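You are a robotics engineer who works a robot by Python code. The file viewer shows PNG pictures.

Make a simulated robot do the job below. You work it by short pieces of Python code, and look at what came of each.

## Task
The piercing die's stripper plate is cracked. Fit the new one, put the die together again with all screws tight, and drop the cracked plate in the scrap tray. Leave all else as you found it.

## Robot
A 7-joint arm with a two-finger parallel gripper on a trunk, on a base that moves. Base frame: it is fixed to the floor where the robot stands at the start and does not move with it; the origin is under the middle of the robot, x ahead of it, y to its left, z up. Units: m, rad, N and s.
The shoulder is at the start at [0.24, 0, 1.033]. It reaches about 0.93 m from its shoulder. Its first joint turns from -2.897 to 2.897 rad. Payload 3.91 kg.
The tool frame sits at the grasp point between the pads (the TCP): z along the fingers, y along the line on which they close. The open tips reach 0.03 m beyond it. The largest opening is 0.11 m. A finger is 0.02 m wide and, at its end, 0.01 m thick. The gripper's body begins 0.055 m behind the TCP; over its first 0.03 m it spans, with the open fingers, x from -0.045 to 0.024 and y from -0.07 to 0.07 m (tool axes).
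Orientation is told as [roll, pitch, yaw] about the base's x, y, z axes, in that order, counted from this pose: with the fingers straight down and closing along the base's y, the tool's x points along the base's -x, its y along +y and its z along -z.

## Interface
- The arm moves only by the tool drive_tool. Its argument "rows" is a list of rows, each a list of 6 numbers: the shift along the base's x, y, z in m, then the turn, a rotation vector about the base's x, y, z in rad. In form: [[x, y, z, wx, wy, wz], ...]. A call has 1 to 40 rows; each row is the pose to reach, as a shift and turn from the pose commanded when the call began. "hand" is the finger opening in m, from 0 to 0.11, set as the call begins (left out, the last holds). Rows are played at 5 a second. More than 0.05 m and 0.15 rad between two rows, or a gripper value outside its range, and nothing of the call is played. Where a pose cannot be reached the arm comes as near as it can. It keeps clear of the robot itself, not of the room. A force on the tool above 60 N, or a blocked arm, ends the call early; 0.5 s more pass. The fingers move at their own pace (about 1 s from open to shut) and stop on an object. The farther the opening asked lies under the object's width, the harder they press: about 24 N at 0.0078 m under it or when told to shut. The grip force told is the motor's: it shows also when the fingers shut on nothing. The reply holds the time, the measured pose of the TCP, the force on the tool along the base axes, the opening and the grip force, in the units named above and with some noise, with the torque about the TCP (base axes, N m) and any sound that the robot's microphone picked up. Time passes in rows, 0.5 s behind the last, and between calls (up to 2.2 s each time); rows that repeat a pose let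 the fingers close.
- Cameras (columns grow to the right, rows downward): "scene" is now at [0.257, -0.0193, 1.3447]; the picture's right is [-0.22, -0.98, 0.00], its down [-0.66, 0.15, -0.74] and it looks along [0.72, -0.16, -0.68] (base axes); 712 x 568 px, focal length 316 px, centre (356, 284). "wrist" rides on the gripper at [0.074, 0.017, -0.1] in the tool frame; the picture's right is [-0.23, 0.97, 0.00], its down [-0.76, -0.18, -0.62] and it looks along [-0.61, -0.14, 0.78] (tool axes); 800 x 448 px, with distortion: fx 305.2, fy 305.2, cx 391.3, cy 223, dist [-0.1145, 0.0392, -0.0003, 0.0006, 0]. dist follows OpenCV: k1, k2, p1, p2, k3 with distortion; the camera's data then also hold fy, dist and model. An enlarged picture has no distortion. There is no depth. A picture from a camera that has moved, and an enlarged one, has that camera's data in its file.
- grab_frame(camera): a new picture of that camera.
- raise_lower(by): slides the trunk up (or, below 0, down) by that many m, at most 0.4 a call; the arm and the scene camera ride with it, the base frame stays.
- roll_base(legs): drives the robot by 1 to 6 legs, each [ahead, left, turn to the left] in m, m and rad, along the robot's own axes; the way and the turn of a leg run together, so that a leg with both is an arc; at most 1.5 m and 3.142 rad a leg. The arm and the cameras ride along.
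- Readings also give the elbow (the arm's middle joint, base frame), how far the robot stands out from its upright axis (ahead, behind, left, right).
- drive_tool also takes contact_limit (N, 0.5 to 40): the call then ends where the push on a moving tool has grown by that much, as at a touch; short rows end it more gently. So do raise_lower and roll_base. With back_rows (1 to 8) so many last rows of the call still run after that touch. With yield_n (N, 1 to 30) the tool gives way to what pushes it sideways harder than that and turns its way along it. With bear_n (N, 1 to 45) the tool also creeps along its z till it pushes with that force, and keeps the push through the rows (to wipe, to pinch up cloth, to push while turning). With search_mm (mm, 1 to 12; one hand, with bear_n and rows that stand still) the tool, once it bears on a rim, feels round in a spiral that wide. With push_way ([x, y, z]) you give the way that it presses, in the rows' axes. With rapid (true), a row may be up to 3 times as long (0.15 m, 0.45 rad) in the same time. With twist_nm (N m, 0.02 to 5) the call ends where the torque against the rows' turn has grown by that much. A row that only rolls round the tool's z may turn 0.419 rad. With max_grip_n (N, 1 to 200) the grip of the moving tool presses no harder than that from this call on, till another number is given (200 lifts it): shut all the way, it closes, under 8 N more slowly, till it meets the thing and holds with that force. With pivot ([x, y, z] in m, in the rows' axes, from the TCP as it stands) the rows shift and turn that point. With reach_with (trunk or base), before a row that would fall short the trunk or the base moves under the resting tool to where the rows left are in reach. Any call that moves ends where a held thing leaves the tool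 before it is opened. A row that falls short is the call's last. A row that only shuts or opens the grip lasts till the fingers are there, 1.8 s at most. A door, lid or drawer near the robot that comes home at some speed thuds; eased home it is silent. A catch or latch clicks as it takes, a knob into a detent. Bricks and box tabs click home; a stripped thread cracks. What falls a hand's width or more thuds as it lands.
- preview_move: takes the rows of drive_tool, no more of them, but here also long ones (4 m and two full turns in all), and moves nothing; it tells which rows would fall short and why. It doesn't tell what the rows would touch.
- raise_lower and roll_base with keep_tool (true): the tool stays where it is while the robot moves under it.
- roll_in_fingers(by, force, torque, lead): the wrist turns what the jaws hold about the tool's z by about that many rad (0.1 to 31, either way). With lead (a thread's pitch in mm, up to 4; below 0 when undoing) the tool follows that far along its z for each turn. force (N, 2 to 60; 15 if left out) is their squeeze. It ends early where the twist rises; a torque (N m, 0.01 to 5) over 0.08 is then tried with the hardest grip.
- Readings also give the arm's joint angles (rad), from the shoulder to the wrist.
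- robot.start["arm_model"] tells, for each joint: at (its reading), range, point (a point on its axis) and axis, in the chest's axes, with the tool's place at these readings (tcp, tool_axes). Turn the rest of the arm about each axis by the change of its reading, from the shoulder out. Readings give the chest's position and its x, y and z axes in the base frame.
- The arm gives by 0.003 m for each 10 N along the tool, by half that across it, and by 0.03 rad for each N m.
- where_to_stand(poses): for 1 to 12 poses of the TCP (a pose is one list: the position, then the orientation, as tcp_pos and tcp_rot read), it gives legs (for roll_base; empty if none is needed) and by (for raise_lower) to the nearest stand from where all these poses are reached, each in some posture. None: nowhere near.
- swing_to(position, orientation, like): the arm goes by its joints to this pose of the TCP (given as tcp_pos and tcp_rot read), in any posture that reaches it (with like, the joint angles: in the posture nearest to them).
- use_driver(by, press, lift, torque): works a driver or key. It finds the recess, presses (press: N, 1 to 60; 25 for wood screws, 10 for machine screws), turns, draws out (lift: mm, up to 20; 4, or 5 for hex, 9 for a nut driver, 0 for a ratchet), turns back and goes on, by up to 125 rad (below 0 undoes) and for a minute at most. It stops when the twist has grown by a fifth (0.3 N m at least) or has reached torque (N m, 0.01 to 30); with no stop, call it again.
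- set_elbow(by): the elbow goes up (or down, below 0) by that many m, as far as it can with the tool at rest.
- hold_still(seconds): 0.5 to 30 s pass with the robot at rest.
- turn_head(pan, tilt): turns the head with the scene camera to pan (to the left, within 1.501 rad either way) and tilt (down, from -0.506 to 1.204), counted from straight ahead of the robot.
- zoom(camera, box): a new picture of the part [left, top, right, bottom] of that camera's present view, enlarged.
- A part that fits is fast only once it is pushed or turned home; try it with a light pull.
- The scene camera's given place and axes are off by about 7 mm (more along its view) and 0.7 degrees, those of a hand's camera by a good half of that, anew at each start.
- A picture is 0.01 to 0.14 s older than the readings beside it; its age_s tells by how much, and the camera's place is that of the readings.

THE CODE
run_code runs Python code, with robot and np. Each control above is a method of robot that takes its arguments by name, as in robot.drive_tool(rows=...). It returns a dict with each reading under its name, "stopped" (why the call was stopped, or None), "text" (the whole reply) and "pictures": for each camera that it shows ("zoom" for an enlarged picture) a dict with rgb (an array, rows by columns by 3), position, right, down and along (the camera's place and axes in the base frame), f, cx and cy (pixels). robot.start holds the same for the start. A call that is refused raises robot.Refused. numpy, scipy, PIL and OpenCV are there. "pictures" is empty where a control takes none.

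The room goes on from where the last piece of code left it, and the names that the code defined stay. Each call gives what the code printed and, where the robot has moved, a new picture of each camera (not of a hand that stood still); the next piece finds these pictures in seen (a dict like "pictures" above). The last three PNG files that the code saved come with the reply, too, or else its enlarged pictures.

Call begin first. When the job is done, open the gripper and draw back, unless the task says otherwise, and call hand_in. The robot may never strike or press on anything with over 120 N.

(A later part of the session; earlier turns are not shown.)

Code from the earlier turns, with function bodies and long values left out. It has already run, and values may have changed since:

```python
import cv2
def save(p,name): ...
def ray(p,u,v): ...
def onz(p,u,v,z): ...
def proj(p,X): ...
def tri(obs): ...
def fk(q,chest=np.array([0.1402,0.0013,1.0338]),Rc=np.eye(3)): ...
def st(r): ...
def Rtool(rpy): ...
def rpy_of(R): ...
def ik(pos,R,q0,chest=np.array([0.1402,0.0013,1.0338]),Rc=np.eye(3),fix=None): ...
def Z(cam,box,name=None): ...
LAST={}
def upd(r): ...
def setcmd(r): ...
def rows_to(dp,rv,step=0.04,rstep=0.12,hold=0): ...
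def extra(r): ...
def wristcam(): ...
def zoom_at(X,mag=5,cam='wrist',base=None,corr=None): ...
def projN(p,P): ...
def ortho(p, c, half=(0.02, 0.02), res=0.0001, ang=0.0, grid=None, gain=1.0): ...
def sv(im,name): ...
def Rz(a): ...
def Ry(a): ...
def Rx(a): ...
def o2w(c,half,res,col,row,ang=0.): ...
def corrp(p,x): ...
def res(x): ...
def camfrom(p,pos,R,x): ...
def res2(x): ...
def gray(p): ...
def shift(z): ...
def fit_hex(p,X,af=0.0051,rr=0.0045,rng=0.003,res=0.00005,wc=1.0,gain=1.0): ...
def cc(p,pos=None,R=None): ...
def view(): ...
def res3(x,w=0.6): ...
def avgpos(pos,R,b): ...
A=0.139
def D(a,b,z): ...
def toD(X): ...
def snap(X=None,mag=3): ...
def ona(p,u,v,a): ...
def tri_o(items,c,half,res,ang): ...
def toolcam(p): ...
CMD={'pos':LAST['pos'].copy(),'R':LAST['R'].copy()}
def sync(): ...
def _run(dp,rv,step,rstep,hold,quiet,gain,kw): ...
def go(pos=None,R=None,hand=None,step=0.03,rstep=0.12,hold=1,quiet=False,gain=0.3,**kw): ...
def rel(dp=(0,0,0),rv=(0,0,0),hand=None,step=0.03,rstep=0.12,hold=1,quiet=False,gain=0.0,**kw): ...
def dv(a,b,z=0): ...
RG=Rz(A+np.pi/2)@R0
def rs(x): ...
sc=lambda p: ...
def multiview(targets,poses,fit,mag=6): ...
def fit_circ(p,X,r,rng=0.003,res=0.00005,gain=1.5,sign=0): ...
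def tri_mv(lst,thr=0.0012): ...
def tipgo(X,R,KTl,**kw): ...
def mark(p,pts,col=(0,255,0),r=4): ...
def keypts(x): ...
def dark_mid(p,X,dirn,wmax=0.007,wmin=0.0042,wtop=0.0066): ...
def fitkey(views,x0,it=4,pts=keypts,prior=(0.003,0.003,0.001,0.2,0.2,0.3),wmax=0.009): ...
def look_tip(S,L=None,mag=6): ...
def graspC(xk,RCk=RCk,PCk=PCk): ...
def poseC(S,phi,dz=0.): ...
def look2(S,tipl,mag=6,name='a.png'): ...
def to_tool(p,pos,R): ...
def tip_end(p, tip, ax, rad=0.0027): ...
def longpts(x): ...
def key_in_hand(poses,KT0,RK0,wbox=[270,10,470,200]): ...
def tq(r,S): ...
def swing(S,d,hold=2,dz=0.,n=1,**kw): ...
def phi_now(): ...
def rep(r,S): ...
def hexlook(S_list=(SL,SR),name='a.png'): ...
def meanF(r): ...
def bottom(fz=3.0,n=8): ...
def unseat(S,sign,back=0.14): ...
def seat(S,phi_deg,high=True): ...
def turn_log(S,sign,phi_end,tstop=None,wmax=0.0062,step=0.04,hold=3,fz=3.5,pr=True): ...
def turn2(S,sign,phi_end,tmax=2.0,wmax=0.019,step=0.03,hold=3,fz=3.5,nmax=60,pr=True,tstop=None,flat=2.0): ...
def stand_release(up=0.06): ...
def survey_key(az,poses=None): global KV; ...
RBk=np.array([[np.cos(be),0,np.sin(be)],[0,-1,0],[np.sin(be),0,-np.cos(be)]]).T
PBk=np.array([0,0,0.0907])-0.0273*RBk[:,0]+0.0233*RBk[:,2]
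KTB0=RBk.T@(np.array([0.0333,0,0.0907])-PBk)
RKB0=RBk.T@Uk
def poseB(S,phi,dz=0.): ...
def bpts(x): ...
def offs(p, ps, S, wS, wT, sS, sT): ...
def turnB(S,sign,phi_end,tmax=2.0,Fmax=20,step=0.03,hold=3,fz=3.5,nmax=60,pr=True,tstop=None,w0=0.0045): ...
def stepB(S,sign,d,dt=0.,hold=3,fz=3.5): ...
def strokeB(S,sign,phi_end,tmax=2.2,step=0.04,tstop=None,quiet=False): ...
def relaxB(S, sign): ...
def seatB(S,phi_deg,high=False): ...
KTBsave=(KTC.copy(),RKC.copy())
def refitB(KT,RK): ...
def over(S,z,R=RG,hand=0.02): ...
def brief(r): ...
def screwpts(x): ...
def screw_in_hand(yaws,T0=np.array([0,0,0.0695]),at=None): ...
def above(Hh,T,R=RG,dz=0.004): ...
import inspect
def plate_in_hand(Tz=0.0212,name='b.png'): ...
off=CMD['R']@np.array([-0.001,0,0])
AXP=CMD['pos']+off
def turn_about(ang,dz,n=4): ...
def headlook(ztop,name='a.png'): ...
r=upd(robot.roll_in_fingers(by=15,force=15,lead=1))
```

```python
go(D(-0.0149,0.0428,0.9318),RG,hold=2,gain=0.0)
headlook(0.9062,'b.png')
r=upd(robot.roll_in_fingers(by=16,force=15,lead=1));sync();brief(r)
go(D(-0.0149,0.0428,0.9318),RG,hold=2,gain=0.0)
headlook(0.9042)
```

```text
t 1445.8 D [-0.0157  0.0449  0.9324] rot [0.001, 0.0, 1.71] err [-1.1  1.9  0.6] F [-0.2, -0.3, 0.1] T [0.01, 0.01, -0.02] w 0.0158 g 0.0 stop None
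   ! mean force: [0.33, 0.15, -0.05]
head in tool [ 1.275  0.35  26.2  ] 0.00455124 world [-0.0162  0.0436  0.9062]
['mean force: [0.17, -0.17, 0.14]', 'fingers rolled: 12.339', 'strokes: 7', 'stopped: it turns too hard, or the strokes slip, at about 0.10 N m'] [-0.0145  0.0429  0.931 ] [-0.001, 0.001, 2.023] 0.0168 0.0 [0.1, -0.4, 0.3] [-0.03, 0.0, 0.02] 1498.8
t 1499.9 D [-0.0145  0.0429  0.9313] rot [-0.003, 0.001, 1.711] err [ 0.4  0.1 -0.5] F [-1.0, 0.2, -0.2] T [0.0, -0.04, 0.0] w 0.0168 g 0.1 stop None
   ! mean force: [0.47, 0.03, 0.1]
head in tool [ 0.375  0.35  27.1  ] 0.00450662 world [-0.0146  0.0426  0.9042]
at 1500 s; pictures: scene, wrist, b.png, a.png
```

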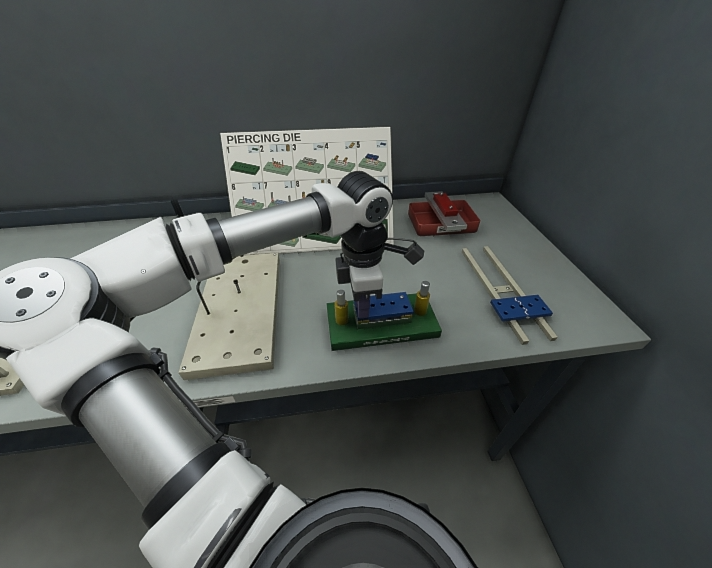

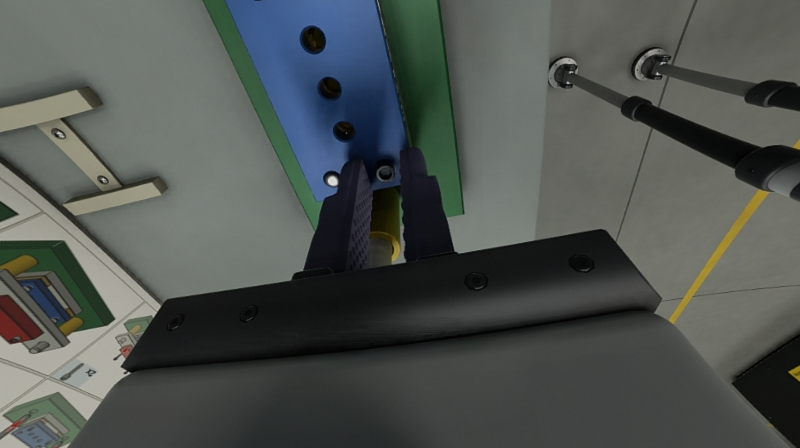

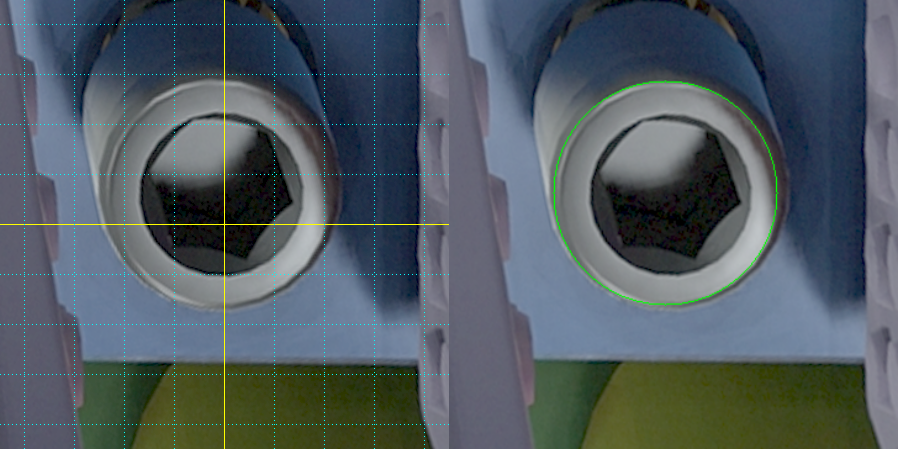

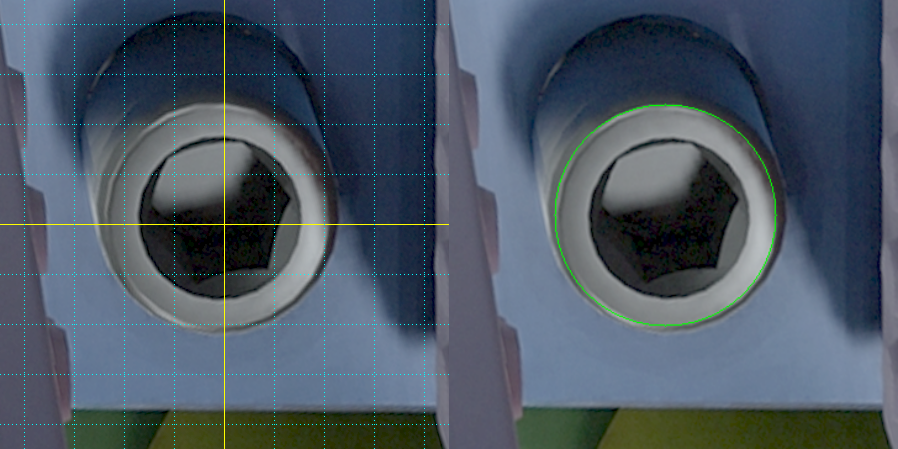

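```python
rel(hand=0.022,hold=2,quiet=True)
rel((0,0,0.07),step=0.012,quiet=True)
go(D(0.05,0.2,1.02),RG,quiet=True)
S2=D(0.1139,0.2994,0.899)
over(S2,0.9240,hand=0.022)
h=headlook(0.8985,'b.png')
```

```text
t 1510.8 D [0.1138 0.2995 0.9248] rot [0.004, 0.0, 1.703] err [-0.1  0.1  0.8] F [-0.5, 0.5, -0.1] T [-0.02, -0.01, 0.01] w 0.0217 g 0.1 stop None
head in tool [-0.475 -0.025 26.5  ] 0.00492476 world [0.1138 0.2999 0.8985]
at 1511 s; pictures: scene, wrist, b.png
```

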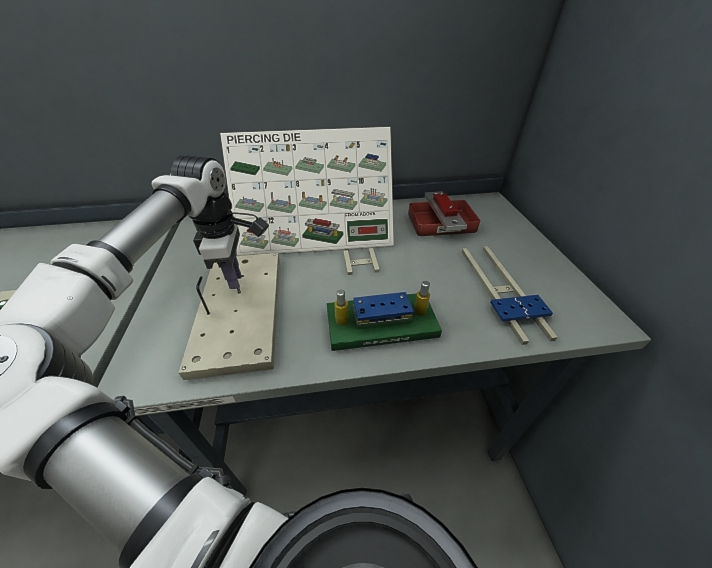

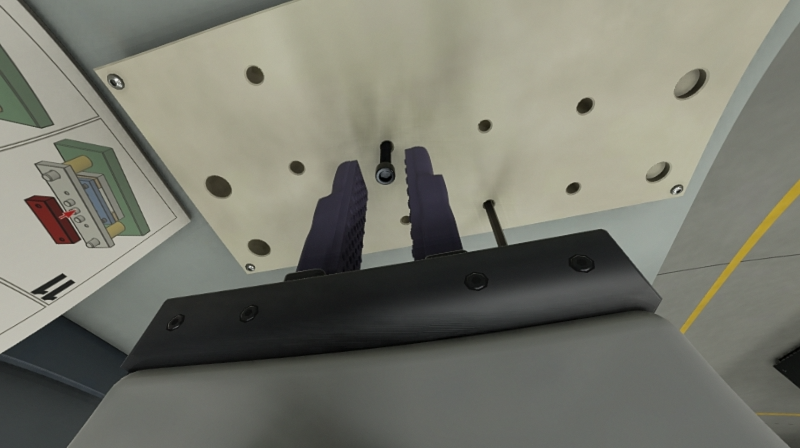

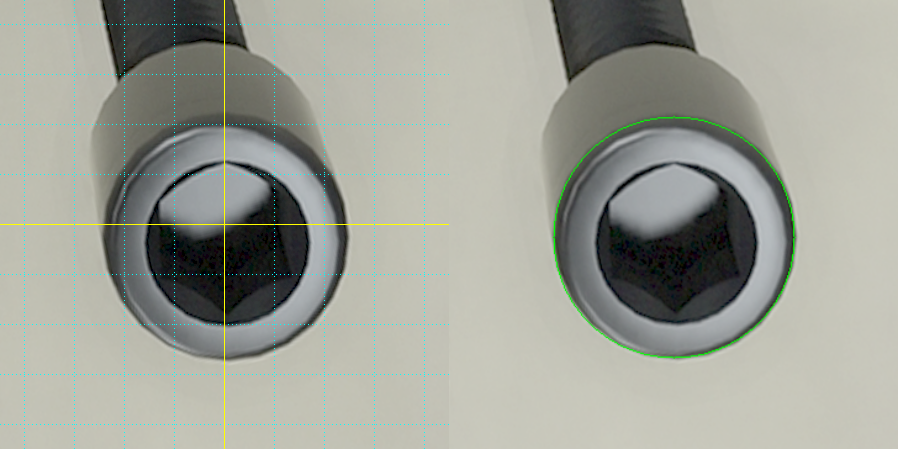

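```python
rel(dv(0,0.0005,-0.0006),hold=1,quiet=True)
rel(hand=0.0,hold=5)
rel((0,0,0.008),step=0.002,contact_limit=4)
rel((0,0,0.015),step=0.004,contact_limit=4)
rel((0,0,0.07),step=0.015)
TT,AX=screw_in_hand([A+np.pi/2,A+np.pi])
```

```text
t 1513.6 D [0.1143 0.2989 0.9241] rot [0.003, -0.001, 1.708] err [ 0.5 -1.   0.5] F [-0.7, -0.3, 0.2] T [0.0, -0.01, -0.01] w 0.0086 g 23.6 stop None
   ! mean force: [0.01, 0.01, 0.24]
t 1514.8 D [0.114  0.2979 0.9316] rot [0.003, -0.001, 1.708] err [ 0.4 -2.  -0. ] F [0.8, -0.9, -1.4] T [0.01, 0.01, -0.02] w 0.0086 g 24.0 stop None
t 1516.2 D [0.1153 0.2988 0.9471] rot [0.003, -0.001, 1.708] err [ 1.5 -1.   0.5] F [-0.1, 0.2, -0.8] T [0.0, -0.01, 0.0] w 0.0086 g 24.1 stop None
t 1517.6 D [0.1129 0.3007 1.0144] rot [0.003, -0.001, 1.708] err [-1.1  0.6 -2.2] F [0.0, -0.1, 0.2] T [-0.04, 0.0, -0.01] w 0.0086 g 24.2 stop None
n 25 rms mm 0.11045756424055318
tip [ 0.0008 -0.0005  0.0697] axis [-0.0049  0.0138 -0.9999] [-0.5 -0.2  1.3]
at 1524 s; pictures: scene, wrist, a.png
```

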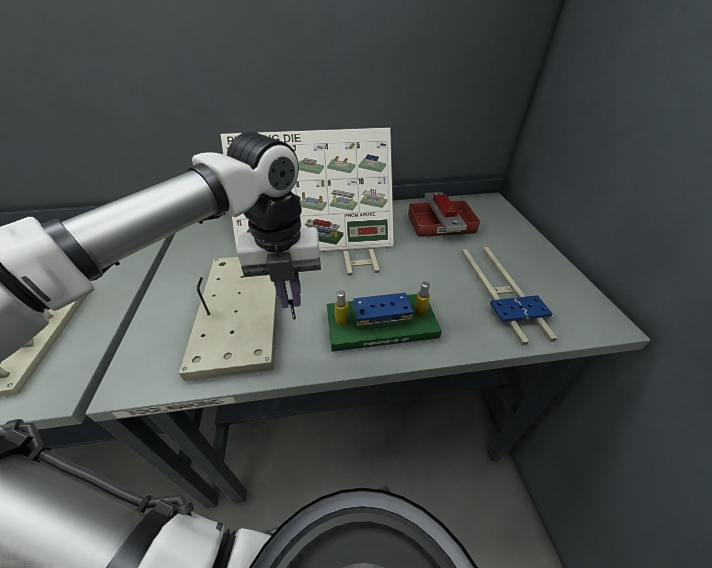

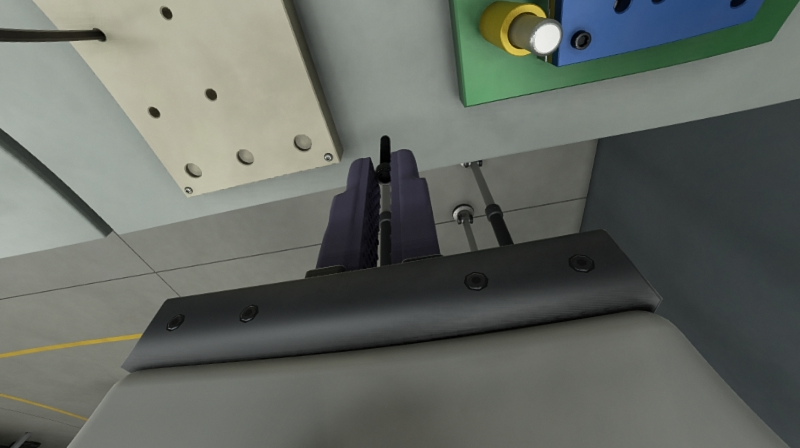

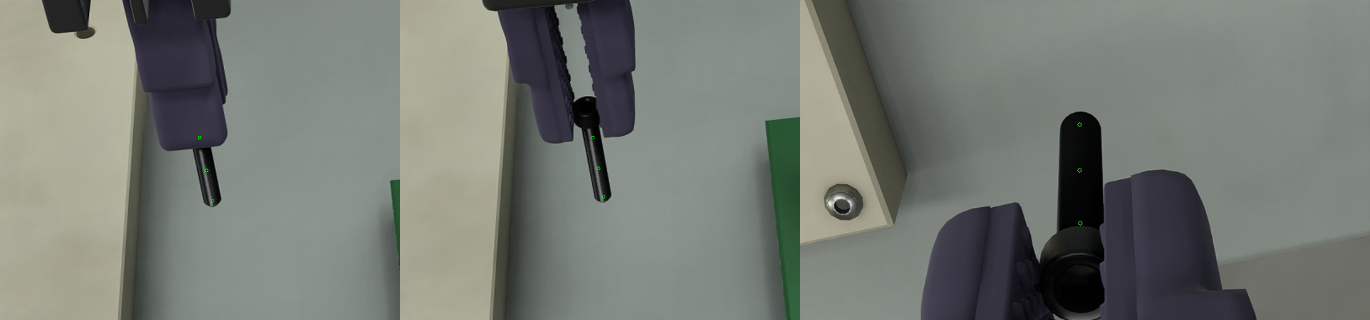

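```python
TT=np.array([0.0004,-0.0006,0.0702])
go(D(-0.03,0.12,1.06),RG,quiet=True)
HR=D(-0.0142,-0.0432,0.8984)
above(HR,TT,dz=0.003)
p,ps=look2(HR,TT)
```

```text
t 1532.1 D [-0.0148 -0.0442  0.9721] rot [0.0, 0.001, 1.71] err [ 0.2 -1.4  0.5] F [0.1, 0.1, 0.0] T [0.01, -0.03, 0.02] w 0.0086 g 23.8 stop None
tip-S [ 0.0036 -1.332   3.2278]
at 1532 s; pictures: scene, wrist, a.png
```

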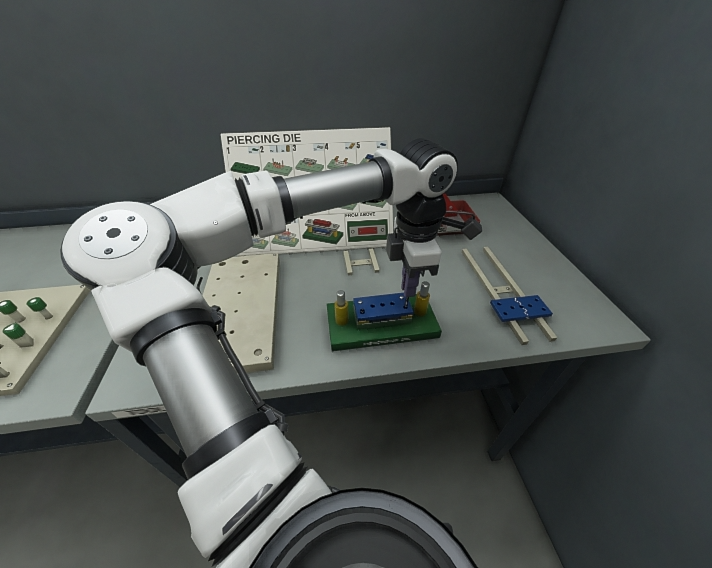

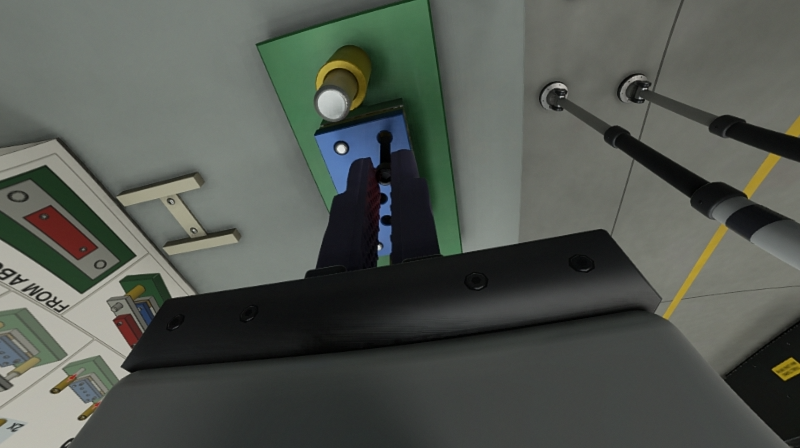

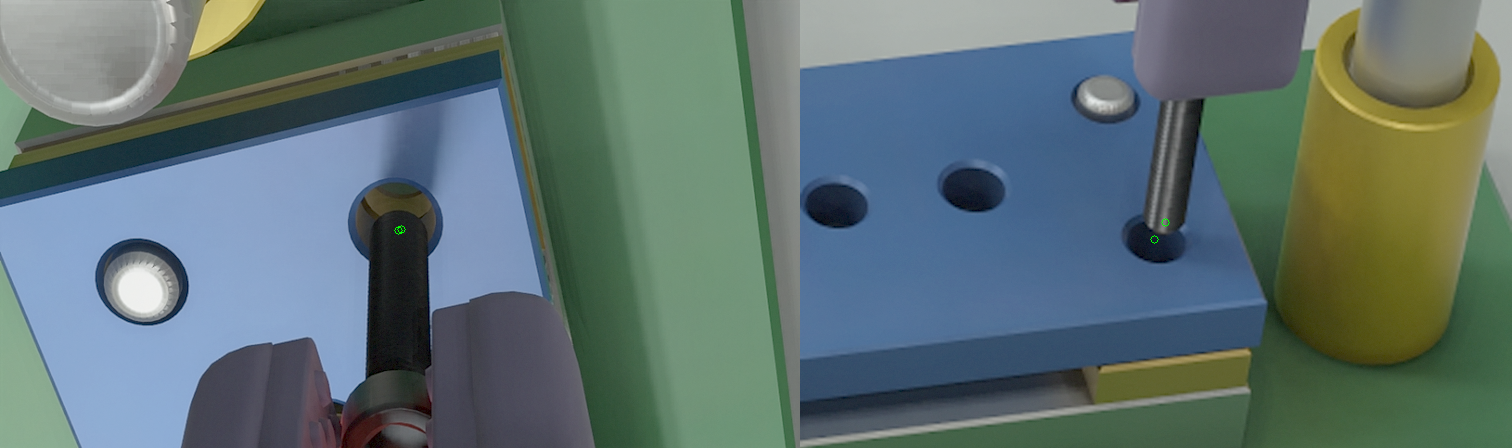

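```python
rel(dv(0,0.0006,0),hold=1)
for i in range(9):
    r=rel((0,0,-0.005),step=0.0012,contact_limit=2.5)
    if r['stopped'] : break
upd(robot.hold_still(seconds=0.5));brief(LAST['r'])
p,ps=look2(HR,TT)
```

```text
t 1532.7 D [-0.0143 -0.0422  0.9726] rot [-0.001, 0.001, 1.712] err [0.4 0.5 0.9] F [-0.1, 0.3, -0.2] T [0.0, 0.05, -0.01] w 0.0086 g 24.4 stop None
t 1534.0 D [-0.0152 -0.0428  0.9676] rot [-0.001, 0.001, 1.712] err [-0.4 -0.2  0.9] F [-1.0, 0.5, -0.4] T [0.01, 0.04, -0.02] w 0.0086 g 23.3 stop None
t 1535.4 D [-0.0147 -0.0416  0.9627] rot [0.0, 0.001, 1.712] err [0. 1. 1.] F [-0.5, 0.2, 0.3] T [0.01, -0.01, 0.02] w 0.0086 g 24.3 stop None
t 1536.8 D [-0.0138 -0.0418  0.9562] rot [0.0, 0.001, 1.712] err [ 0.9  0.9 -0.5] F [0.3, -0.3, 0.3] T [0.01, 0.0, 0.01] w 0.0086 g 24.3 stop None
t 1538.2 D [-0.0139 -0.0417  0.953 ] rot [-0.001, 0.001, 1.712] err [0.8 1.  1.2] F [0.3, -0.9, 0.7] T [-0.03, -0.02, 0.02] w 0.0086 g 23.7 stop None
t 1539.6 D [-0.0139 -0.0423  0.9456] rot [-0.001, 0.001, 1.712] err [ 0.8  0.4 -1.1] F [-0.4, -0.4, 0.6] T [0.01, 0.0, -0.02] w 0.0086 g 23.8 stop None
t 1541.0 D [-0.0145 -0.0424  0.9417] rot [0.0, 0.001, 1.712] err [ 0.3  0.3 -0. ] F [0.2, -0.3, -0.6] T [0.02, -0.02, 0.0] w 0.0086 g 24.2 stop None
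t 1542.4 D [-0.0152 -0.0419  0.9362] rot [0.0, 0.001, 1.712] err [-0.5  0.6 -0.5] F [-0.2, 0.0, -0.9] T [-0.01, 0.02, 0.0] w 0.0086 g 24.5 stop None
t 1544.0 D [-0.0144 -0.0435  0.9345] rot [-0.001, 0.001, 1.712] err [ 0.5 -0.8  2.8] F [0.7, -0.6, 0.2] T [-0.01, -0.05, 0.0] w 0.0086 g 23.3 stop stopped in row 6: the force on the tool changed by as much as was asked; the commanded pose now lies on the row's line, as far along as the tool got
   ! stopped in row 6: the force on the tool changed by as much as was asked; the commanded pose now lies on the row's line, as far along as the tool got
['mean force: [0.17, -0.6, 0.02]'] [-0.0144 -0.0435  0.9345] [-0.001, 0.001, 1.712] 0.0086 23.9 [0.2, 0.1, 0.0] [-0.01, -0.03, -0.03] 1544.5
tip-S [  0.7533  -0.1054 -34.9038]
at 1545 s; pictures: scene, wrist, a.png
```

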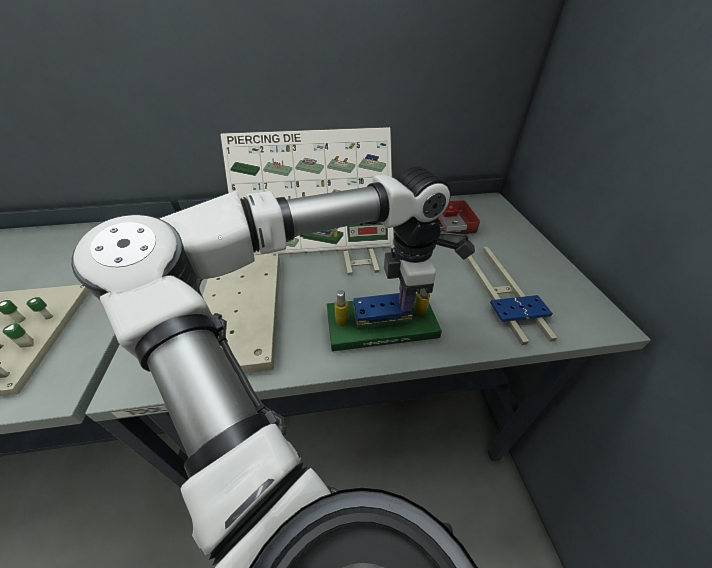

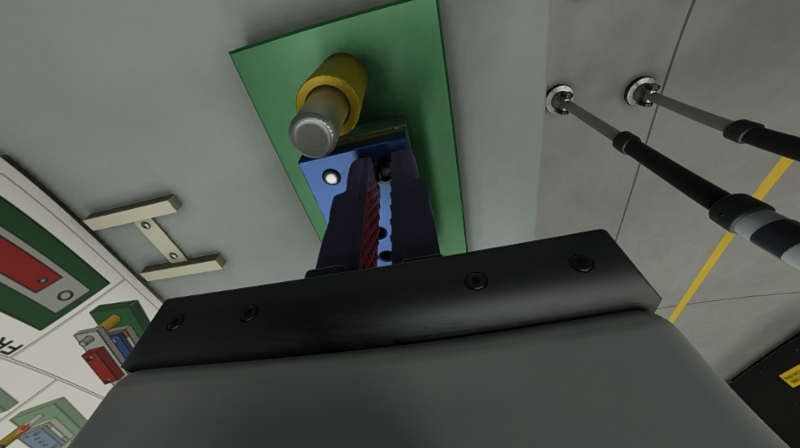

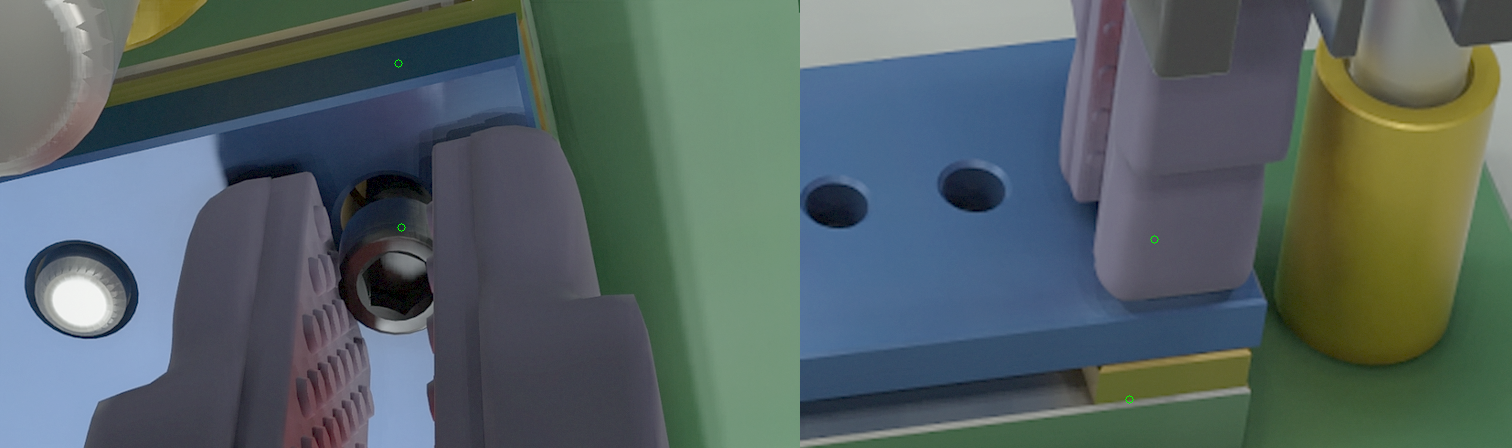

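```python
bottom(fz=2.0)
print(toD(LAST['pos']),LAST['q'])
AXP=CMD['pos']+CMD['R']@np.array([0.0,0,0])
turn_about(-2.1,-0.0005)
rel(hand=0.02,hold=3,quiet=True)
go(D(-0.0146,-0.043,0.9337),RG,hold=2)
headlook(0.9088)
```

```text
bottom 1 [0.25 0.11 2.56] [ 0.6805 -0.0941  0.9345]
[-0.0144 -0.0435  0.9345] [-0.81   1.874  1.492  1.963  1.262  1.524  0.271]
t 1548.0 D [-0.0142 -0.0434  0.9344] rot [-0.009, 0.003, 1.183] err [0.2 0.1 1.2] F [3.2, -1.3, 1.8] T [-0.02, -0.05, 0.01] w 0.0086 g 23.8 stop None
   ! mean force: [2.86, -2.24, 1.64]
t 1549.7 D [-0.0142 -0.042   0.9334] rot [-0.007, 0.004, 0.661] err [-0.   1.5  0.4] F [3.0, -3.4, 2.5] T [-0.06, -0.07, 0.01] w 0.0086 g 23.8 stop None
   ! mean force: [3.02, -2.93, 1.98]
t 1551.4 D [-0.0142 -0.0425  0.9332] rot [-0.006, -0.004, 0.135] err [0.1 1.  0.3] F [3.0, -2.7, 1.9] T [-0.04, -0.09, -0.02] w 0.0086 g 24.2 stop None
   ! mean force: [3.44, -2.78, 2.02]
t 1553.1 D [-0.0145 -0.0443  0.9331] rot [-0.002, -0.004, -0.392] err [-0.  -0.8  0.3] F [3.0, -5.0, 2.5] T [-0.23, -0.05, 0.04] w 0.0086 g 23.8 stop None
   ! mean force: [3.44, -4.91, 2.2]
t 1558.8 D [-0.0137 -0.0408  0.9321] rot [0.0, -0.002, 1.712] err [ 0.6  2.3 -1.6] F [-0.6, 0.4, 0.4] T [-0.01, 0.0, -0.03] w 0.0206 g 0.1 stop None
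   ! mean force: [0.03, 0.12, 0.27]
head in tool [ 1.575  0.55  23.4  ] 0.004554 world [-0.0142 -0.0425  0.9088]
at 1559 s; pictures: scene, wrist, a.png
```

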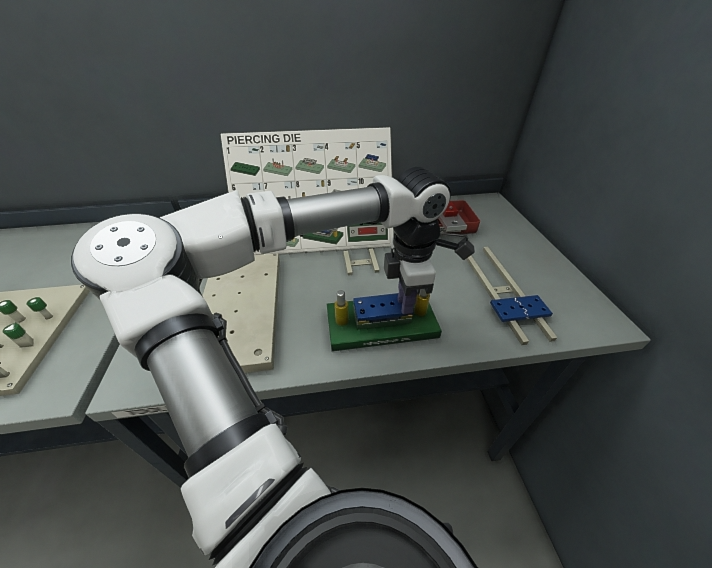

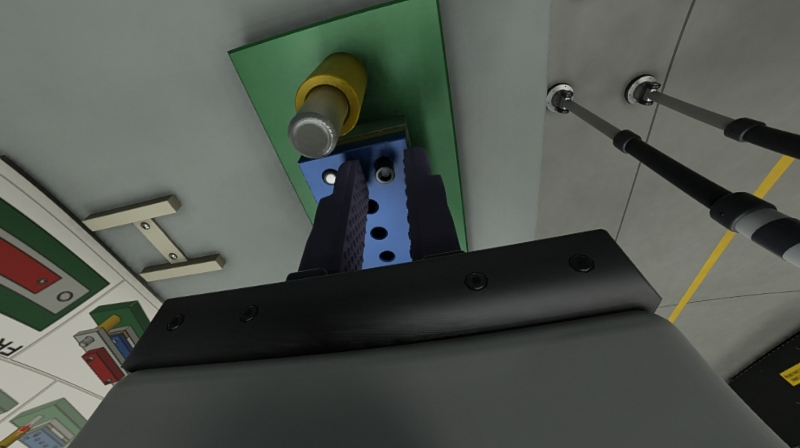

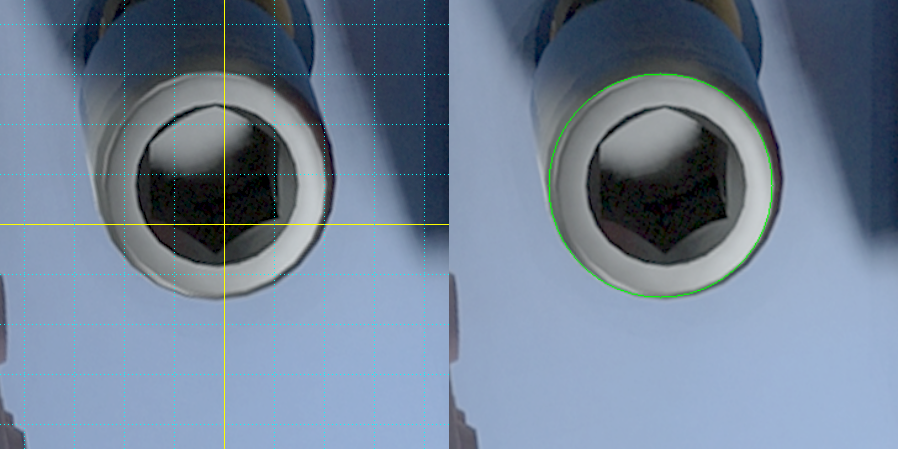

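```python
go(D(-0.0142,-0.0429,0.9340),RG,hold=2,gain=0.0)
r=upd(robot.roll_in_fingers(by=15,force=15,lead=1));sync();brief(r)
go(D(-0.0142,-0.0429,0.9318),RG,hold=2,gain=0.0)
headlook(0.9062,'b.png')
```

```text
t 1560.0 D [-0.0146 -0.041   0.9329] rot [0.0, 0.0, 1.708] err [-0.6  1.8 -1.1] F [0.2, 0.1, -0.3] T [0.0, 0.02, 0.0] w 0.0206 g 0.0 stop None
   ! mean force: [-0.09, -0.18, 0.12]
['mean force: [-0.18, 0.14, -0.06]', 'fingers rolled: 14.992', 'strokes: 6'] [-0.0149 -0.043   0.9303] [-0.002, -0.01, -0.736] 0.0158 0.2 [-0.5, -0.5, -0.7] [-0.01, -0.02, 0.02] 1606.7
t 1611.4 D [-0.0138 -0.0423  0.93  ] rot [-0.002, 0.005, 1.71] err [ 0.3  0.6 -1.8] F [-1.2, 0.1, -0.2] T [0.01, -0.01, -0.02] w 0.0158 g 0.1 stop None
   ! mean force: [0.22, -0.06, -0.12]
head in tool [ 0.925  1.35  23.9  ] 0.00455124 world [-0.0151 -0.0435  0.9062]
at 1612 s; pictures: scene, wrist, b.png
```

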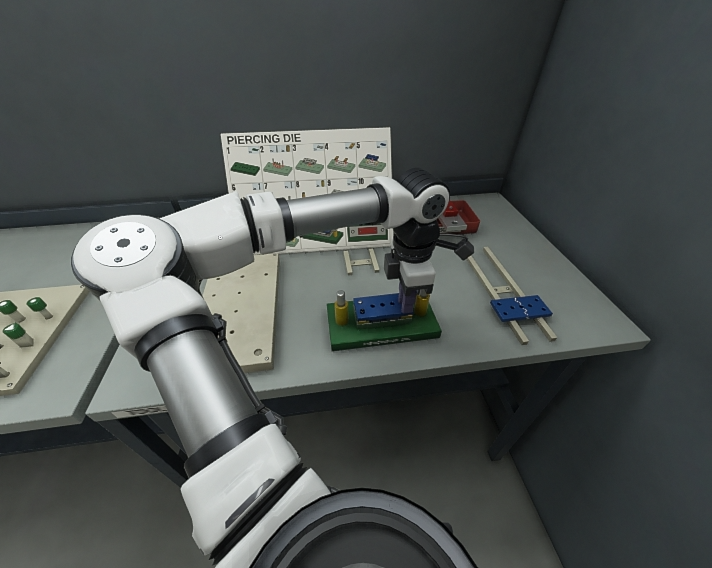

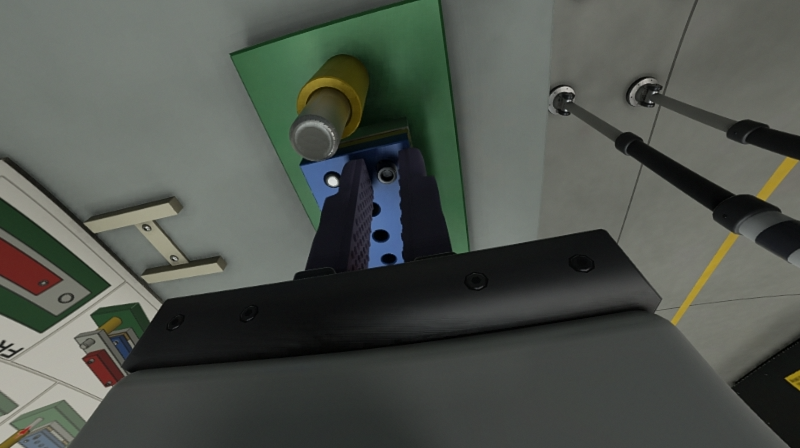

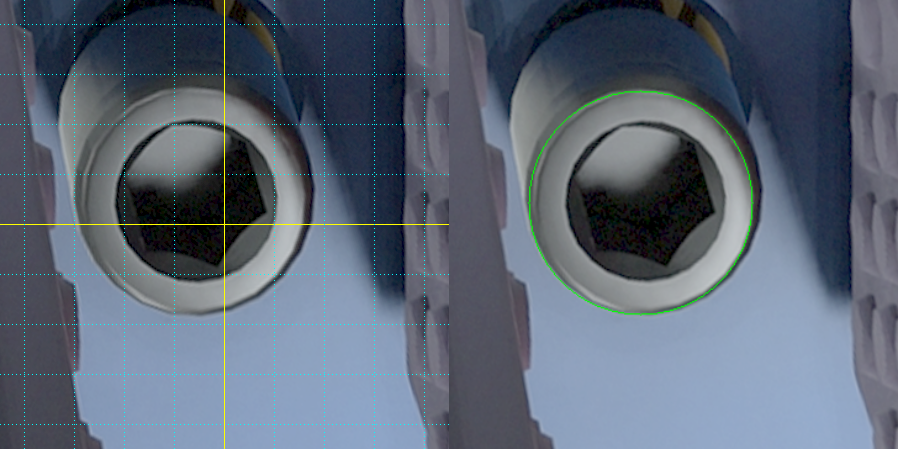

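```python
rel(dv(-0.0009,-0.0006,0.0018),hold=2)
r=upd(robot.roll_in_fingers(by=16,force=15,lead=1));sync();brief(r)
go(D(-0.0146,-0.0431,0.933),RG,hold=2,gain=0.0)
headlook(0.9042,'b.png')
```

```text
t 1612.6 D [-0.0139 -0.0442  0.9328] rot [-0.004, 0.005, 1.708] err [ 1.3 -0.6 -0.8] F [-0.4, 0.2, -0.6] T [0.01, 0.0, 0.02] w 0.0158 g 0.1 stop None
   ! mean force: [-0.38, -0.05, 0.25]
['mean force: [0.21, -0.02, 0.07]', 'fingers rolled: 12.06', 'strokes: 7', 'stopped: it turns too hard, or the strokes slip, at about 0.09 N m'] [-0.0141 -0.0432  0.9315] [-0.002, 0.0, 1.945] 0.0161 0.0 [-0.9, 0.8, 0.2] [0.01, 0.0, 0.01] 1666.3
t 1667.2 D [-0.0147 -0.0436  0.9327] rot [-0.001, 0.0, 1.71] err [-0.1 -0.5 -0.3] F [0.8, 0.4, 0.5] T [-0.02, 0.02, 0.02] w 0.0161 g 0.1 stop None
   ! mean force: [-0.01, 0.24, -0.35]
head in tool [ 0.2 -0.7 28.4] 0.004554 world [-0.0139 -0.0438  0.9042]
at 1668 s; pictures: scene, wrist, b.png
```

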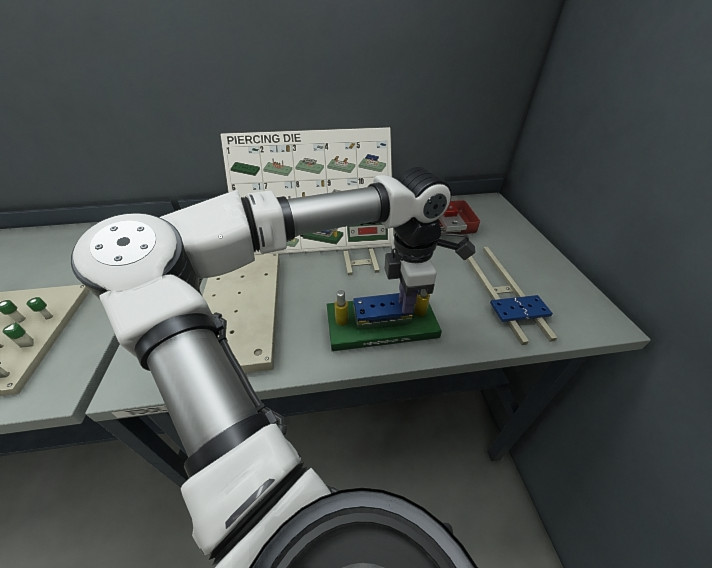

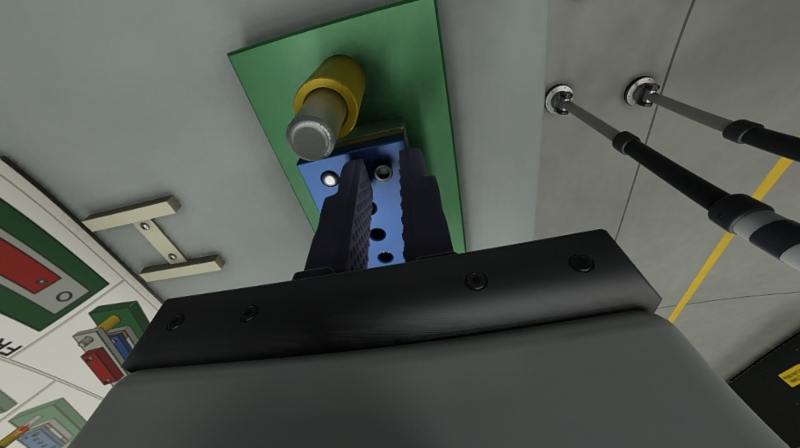

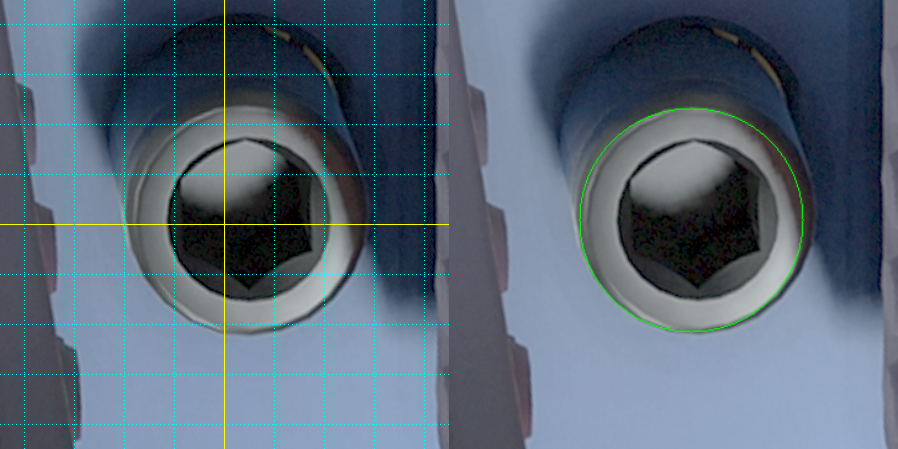

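```python
rel(hand=0.022,hold=2,quiet=True)
rel((0,0,0.07),step=0.012,quiet=True)
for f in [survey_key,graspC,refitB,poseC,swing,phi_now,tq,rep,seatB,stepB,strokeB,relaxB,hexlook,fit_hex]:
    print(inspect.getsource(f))
print(RBk,PBk,KTB0,RKB0,KTBsave)
```

```text
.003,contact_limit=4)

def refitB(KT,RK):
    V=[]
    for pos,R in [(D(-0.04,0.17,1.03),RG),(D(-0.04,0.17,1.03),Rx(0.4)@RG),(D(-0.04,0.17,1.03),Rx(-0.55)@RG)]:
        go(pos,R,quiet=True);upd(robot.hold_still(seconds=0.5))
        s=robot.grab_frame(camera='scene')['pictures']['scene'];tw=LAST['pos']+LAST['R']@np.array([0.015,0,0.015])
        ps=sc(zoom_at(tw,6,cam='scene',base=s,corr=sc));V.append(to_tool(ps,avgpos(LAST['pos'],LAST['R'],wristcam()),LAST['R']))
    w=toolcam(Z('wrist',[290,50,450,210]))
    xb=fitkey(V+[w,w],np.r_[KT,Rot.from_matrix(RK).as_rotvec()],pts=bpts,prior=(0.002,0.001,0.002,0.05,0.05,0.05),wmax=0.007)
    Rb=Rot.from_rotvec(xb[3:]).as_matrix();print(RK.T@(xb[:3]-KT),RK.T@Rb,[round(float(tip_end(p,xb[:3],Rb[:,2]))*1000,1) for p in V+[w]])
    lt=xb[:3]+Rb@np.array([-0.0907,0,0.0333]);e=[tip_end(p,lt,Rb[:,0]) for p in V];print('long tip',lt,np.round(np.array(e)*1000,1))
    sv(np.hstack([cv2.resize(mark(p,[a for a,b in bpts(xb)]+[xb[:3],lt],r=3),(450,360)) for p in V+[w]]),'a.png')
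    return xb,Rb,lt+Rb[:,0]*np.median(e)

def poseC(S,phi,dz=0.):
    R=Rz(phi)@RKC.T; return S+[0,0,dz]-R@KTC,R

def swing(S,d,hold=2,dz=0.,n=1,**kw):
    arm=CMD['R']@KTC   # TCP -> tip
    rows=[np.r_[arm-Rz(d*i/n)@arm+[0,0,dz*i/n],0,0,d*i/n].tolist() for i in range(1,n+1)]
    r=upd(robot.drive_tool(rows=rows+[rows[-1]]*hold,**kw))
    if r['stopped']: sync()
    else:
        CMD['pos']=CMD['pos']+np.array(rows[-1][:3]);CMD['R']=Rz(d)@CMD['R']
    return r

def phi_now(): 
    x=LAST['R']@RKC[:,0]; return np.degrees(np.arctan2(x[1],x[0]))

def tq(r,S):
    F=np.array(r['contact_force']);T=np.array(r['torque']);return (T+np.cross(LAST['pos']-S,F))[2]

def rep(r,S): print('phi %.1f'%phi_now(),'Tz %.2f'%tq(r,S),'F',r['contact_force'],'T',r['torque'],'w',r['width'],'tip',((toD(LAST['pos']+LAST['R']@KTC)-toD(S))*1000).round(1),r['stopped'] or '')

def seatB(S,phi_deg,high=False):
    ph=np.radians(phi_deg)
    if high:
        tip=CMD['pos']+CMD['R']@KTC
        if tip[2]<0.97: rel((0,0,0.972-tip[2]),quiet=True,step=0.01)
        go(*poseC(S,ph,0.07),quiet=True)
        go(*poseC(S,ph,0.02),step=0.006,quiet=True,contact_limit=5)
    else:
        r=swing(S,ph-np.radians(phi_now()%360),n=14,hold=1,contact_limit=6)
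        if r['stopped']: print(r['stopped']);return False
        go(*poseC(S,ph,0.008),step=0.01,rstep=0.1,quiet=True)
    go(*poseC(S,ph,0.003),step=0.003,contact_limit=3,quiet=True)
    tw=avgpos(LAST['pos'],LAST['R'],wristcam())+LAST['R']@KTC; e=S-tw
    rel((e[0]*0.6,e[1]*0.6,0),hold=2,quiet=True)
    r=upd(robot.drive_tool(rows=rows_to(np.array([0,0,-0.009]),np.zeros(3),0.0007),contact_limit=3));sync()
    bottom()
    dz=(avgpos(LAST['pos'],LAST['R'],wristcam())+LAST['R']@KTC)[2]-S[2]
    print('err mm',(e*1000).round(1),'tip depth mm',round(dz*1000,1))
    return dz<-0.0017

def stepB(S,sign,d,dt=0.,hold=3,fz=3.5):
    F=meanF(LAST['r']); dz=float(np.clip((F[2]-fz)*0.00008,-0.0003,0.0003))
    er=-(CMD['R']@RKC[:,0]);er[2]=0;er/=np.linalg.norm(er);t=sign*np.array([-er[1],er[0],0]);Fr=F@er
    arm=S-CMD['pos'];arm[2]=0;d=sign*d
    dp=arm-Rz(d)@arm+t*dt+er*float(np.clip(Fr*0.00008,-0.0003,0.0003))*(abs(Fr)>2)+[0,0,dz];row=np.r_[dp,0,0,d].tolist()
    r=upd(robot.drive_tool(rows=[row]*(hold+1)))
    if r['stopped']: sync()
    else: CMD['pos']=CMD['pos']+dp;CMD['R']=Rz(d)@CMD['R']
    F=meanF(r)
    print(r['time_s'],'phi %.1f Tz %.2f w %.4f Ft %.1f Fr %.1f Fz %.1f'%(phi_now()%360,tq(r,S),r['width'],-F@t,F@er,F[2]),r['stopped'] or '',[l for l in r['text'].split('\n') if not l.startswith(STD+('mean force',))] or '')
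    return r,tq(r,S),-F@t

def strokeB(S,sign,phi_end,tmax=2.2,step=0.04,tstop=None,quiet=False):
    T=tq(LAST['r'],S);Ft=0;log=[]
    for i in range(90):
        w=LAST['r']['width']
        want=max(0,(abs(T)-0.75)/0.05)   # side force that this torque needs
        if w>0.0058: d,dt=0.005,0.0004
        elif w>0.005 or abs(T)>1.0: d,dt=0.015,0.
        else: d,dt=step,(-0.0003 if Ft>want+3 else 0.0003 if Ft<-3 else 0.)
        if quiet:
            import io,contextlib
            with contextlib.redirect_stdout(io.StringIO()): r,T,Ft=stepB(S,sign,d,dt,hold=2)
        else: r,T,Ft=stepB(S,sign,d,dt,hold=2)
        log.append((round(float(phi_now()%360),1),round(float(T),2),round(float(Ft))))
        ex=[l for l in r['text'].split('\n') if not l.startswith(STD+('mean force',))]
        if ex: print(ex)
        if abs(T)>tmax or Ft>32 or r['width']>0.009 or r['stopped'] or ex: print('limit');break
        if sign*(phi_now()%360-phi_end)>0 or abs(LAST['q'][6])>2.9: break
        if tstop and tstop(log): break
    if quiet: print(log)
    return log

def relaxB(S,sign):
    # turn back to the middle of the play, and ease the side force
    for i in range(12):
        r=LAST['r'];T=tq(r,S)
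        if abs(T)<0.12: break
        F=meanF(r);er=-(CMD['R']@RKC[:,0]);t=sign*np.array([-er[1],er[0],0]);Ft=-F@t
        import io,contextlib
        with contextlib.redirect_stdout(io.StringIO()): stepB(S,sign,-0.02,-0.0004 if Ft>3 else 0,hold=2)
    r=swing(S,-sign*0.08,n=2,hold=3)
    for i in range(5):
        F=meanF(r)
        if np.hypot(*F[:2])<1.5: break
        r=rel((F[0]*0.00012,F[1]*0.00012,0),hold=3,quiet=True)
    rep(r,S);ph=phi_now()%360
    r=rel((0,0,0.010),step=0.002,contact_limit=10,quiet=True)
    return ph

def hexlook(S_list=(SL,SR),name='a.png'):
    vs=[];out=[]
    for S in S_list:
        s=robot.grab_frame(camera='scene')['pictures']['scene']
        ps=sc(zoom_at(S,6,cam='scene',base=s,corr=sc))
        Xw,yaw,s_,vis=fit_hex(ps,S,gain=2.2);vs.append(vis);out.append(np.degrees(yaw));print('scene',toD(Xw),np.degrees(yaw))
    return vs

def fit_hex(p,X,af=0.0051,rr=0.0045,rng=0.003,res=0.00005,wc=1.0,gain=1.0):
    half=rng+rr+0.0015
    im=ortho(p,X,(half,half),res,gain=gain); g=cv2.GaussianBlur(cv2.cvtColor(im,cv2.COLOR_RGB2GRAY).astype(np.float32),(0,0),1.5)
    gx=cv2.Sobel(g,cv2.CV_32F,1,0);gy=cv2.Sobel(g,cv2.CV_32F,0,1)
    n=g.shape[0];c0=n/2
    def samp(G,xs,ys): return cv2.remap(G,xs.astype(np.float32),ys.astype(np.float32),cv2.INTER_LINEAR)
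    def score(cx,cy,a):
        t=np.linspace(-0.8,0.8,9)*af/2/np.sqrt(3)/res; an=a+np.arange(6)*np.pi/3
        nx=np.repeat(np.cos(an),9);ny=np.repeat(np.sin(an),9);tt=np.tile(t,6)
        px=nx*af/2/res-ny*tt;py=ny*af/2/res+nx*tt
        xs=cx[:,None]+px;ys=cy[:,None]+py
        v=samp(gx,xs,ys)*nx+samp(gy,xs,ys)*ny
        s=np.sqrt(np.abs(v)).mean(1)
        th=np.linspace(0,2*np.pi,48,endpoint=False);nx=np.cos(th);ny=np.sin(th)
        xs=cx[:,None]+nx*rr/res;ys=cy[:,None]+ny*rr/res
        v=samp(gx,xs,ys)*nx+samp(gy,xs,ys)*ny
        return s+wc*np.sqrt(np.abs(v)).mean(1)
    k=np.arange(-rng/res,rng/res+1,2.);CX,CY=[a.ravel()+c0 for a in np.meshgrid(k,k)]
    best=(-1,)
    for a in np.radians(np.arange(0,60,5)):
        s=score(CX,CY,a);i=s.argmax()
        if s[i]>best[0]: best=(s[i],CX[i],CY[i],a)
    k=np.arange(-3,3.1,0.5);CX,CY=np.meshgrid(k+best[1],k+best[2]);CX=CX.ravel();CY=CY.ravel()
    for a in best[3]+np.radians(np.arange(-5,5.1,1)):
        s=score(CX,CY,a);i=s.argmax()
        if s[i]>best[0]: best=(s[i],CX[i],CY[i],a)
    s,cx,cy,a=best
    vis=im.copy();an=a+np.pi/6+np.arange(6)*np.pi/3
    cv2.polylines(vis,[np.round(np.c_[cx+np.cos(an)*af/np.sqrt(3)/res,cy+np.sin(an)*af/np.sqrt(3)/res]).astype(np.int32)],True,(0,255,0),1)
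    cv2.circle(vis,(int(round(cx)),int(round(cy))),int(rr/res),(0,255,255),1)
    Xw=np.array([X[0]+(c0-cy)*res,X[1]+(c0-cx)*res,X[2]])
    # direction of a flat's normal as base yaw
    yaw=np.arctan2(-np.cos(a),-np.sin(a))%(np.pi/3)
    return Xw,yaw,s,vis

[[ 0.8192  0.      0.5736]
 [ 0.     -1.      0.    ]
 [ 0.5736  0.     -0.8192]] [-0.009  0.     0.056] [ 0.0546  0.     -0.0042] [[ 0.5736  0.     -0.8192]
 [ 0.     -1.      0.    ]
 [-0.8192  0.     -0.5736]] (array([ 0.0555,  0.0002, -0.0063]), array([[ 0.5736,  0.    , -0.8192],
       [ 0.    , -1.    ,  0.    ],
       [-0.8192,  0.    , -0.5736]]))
at 1671 s; pictures: scene, wrist
```

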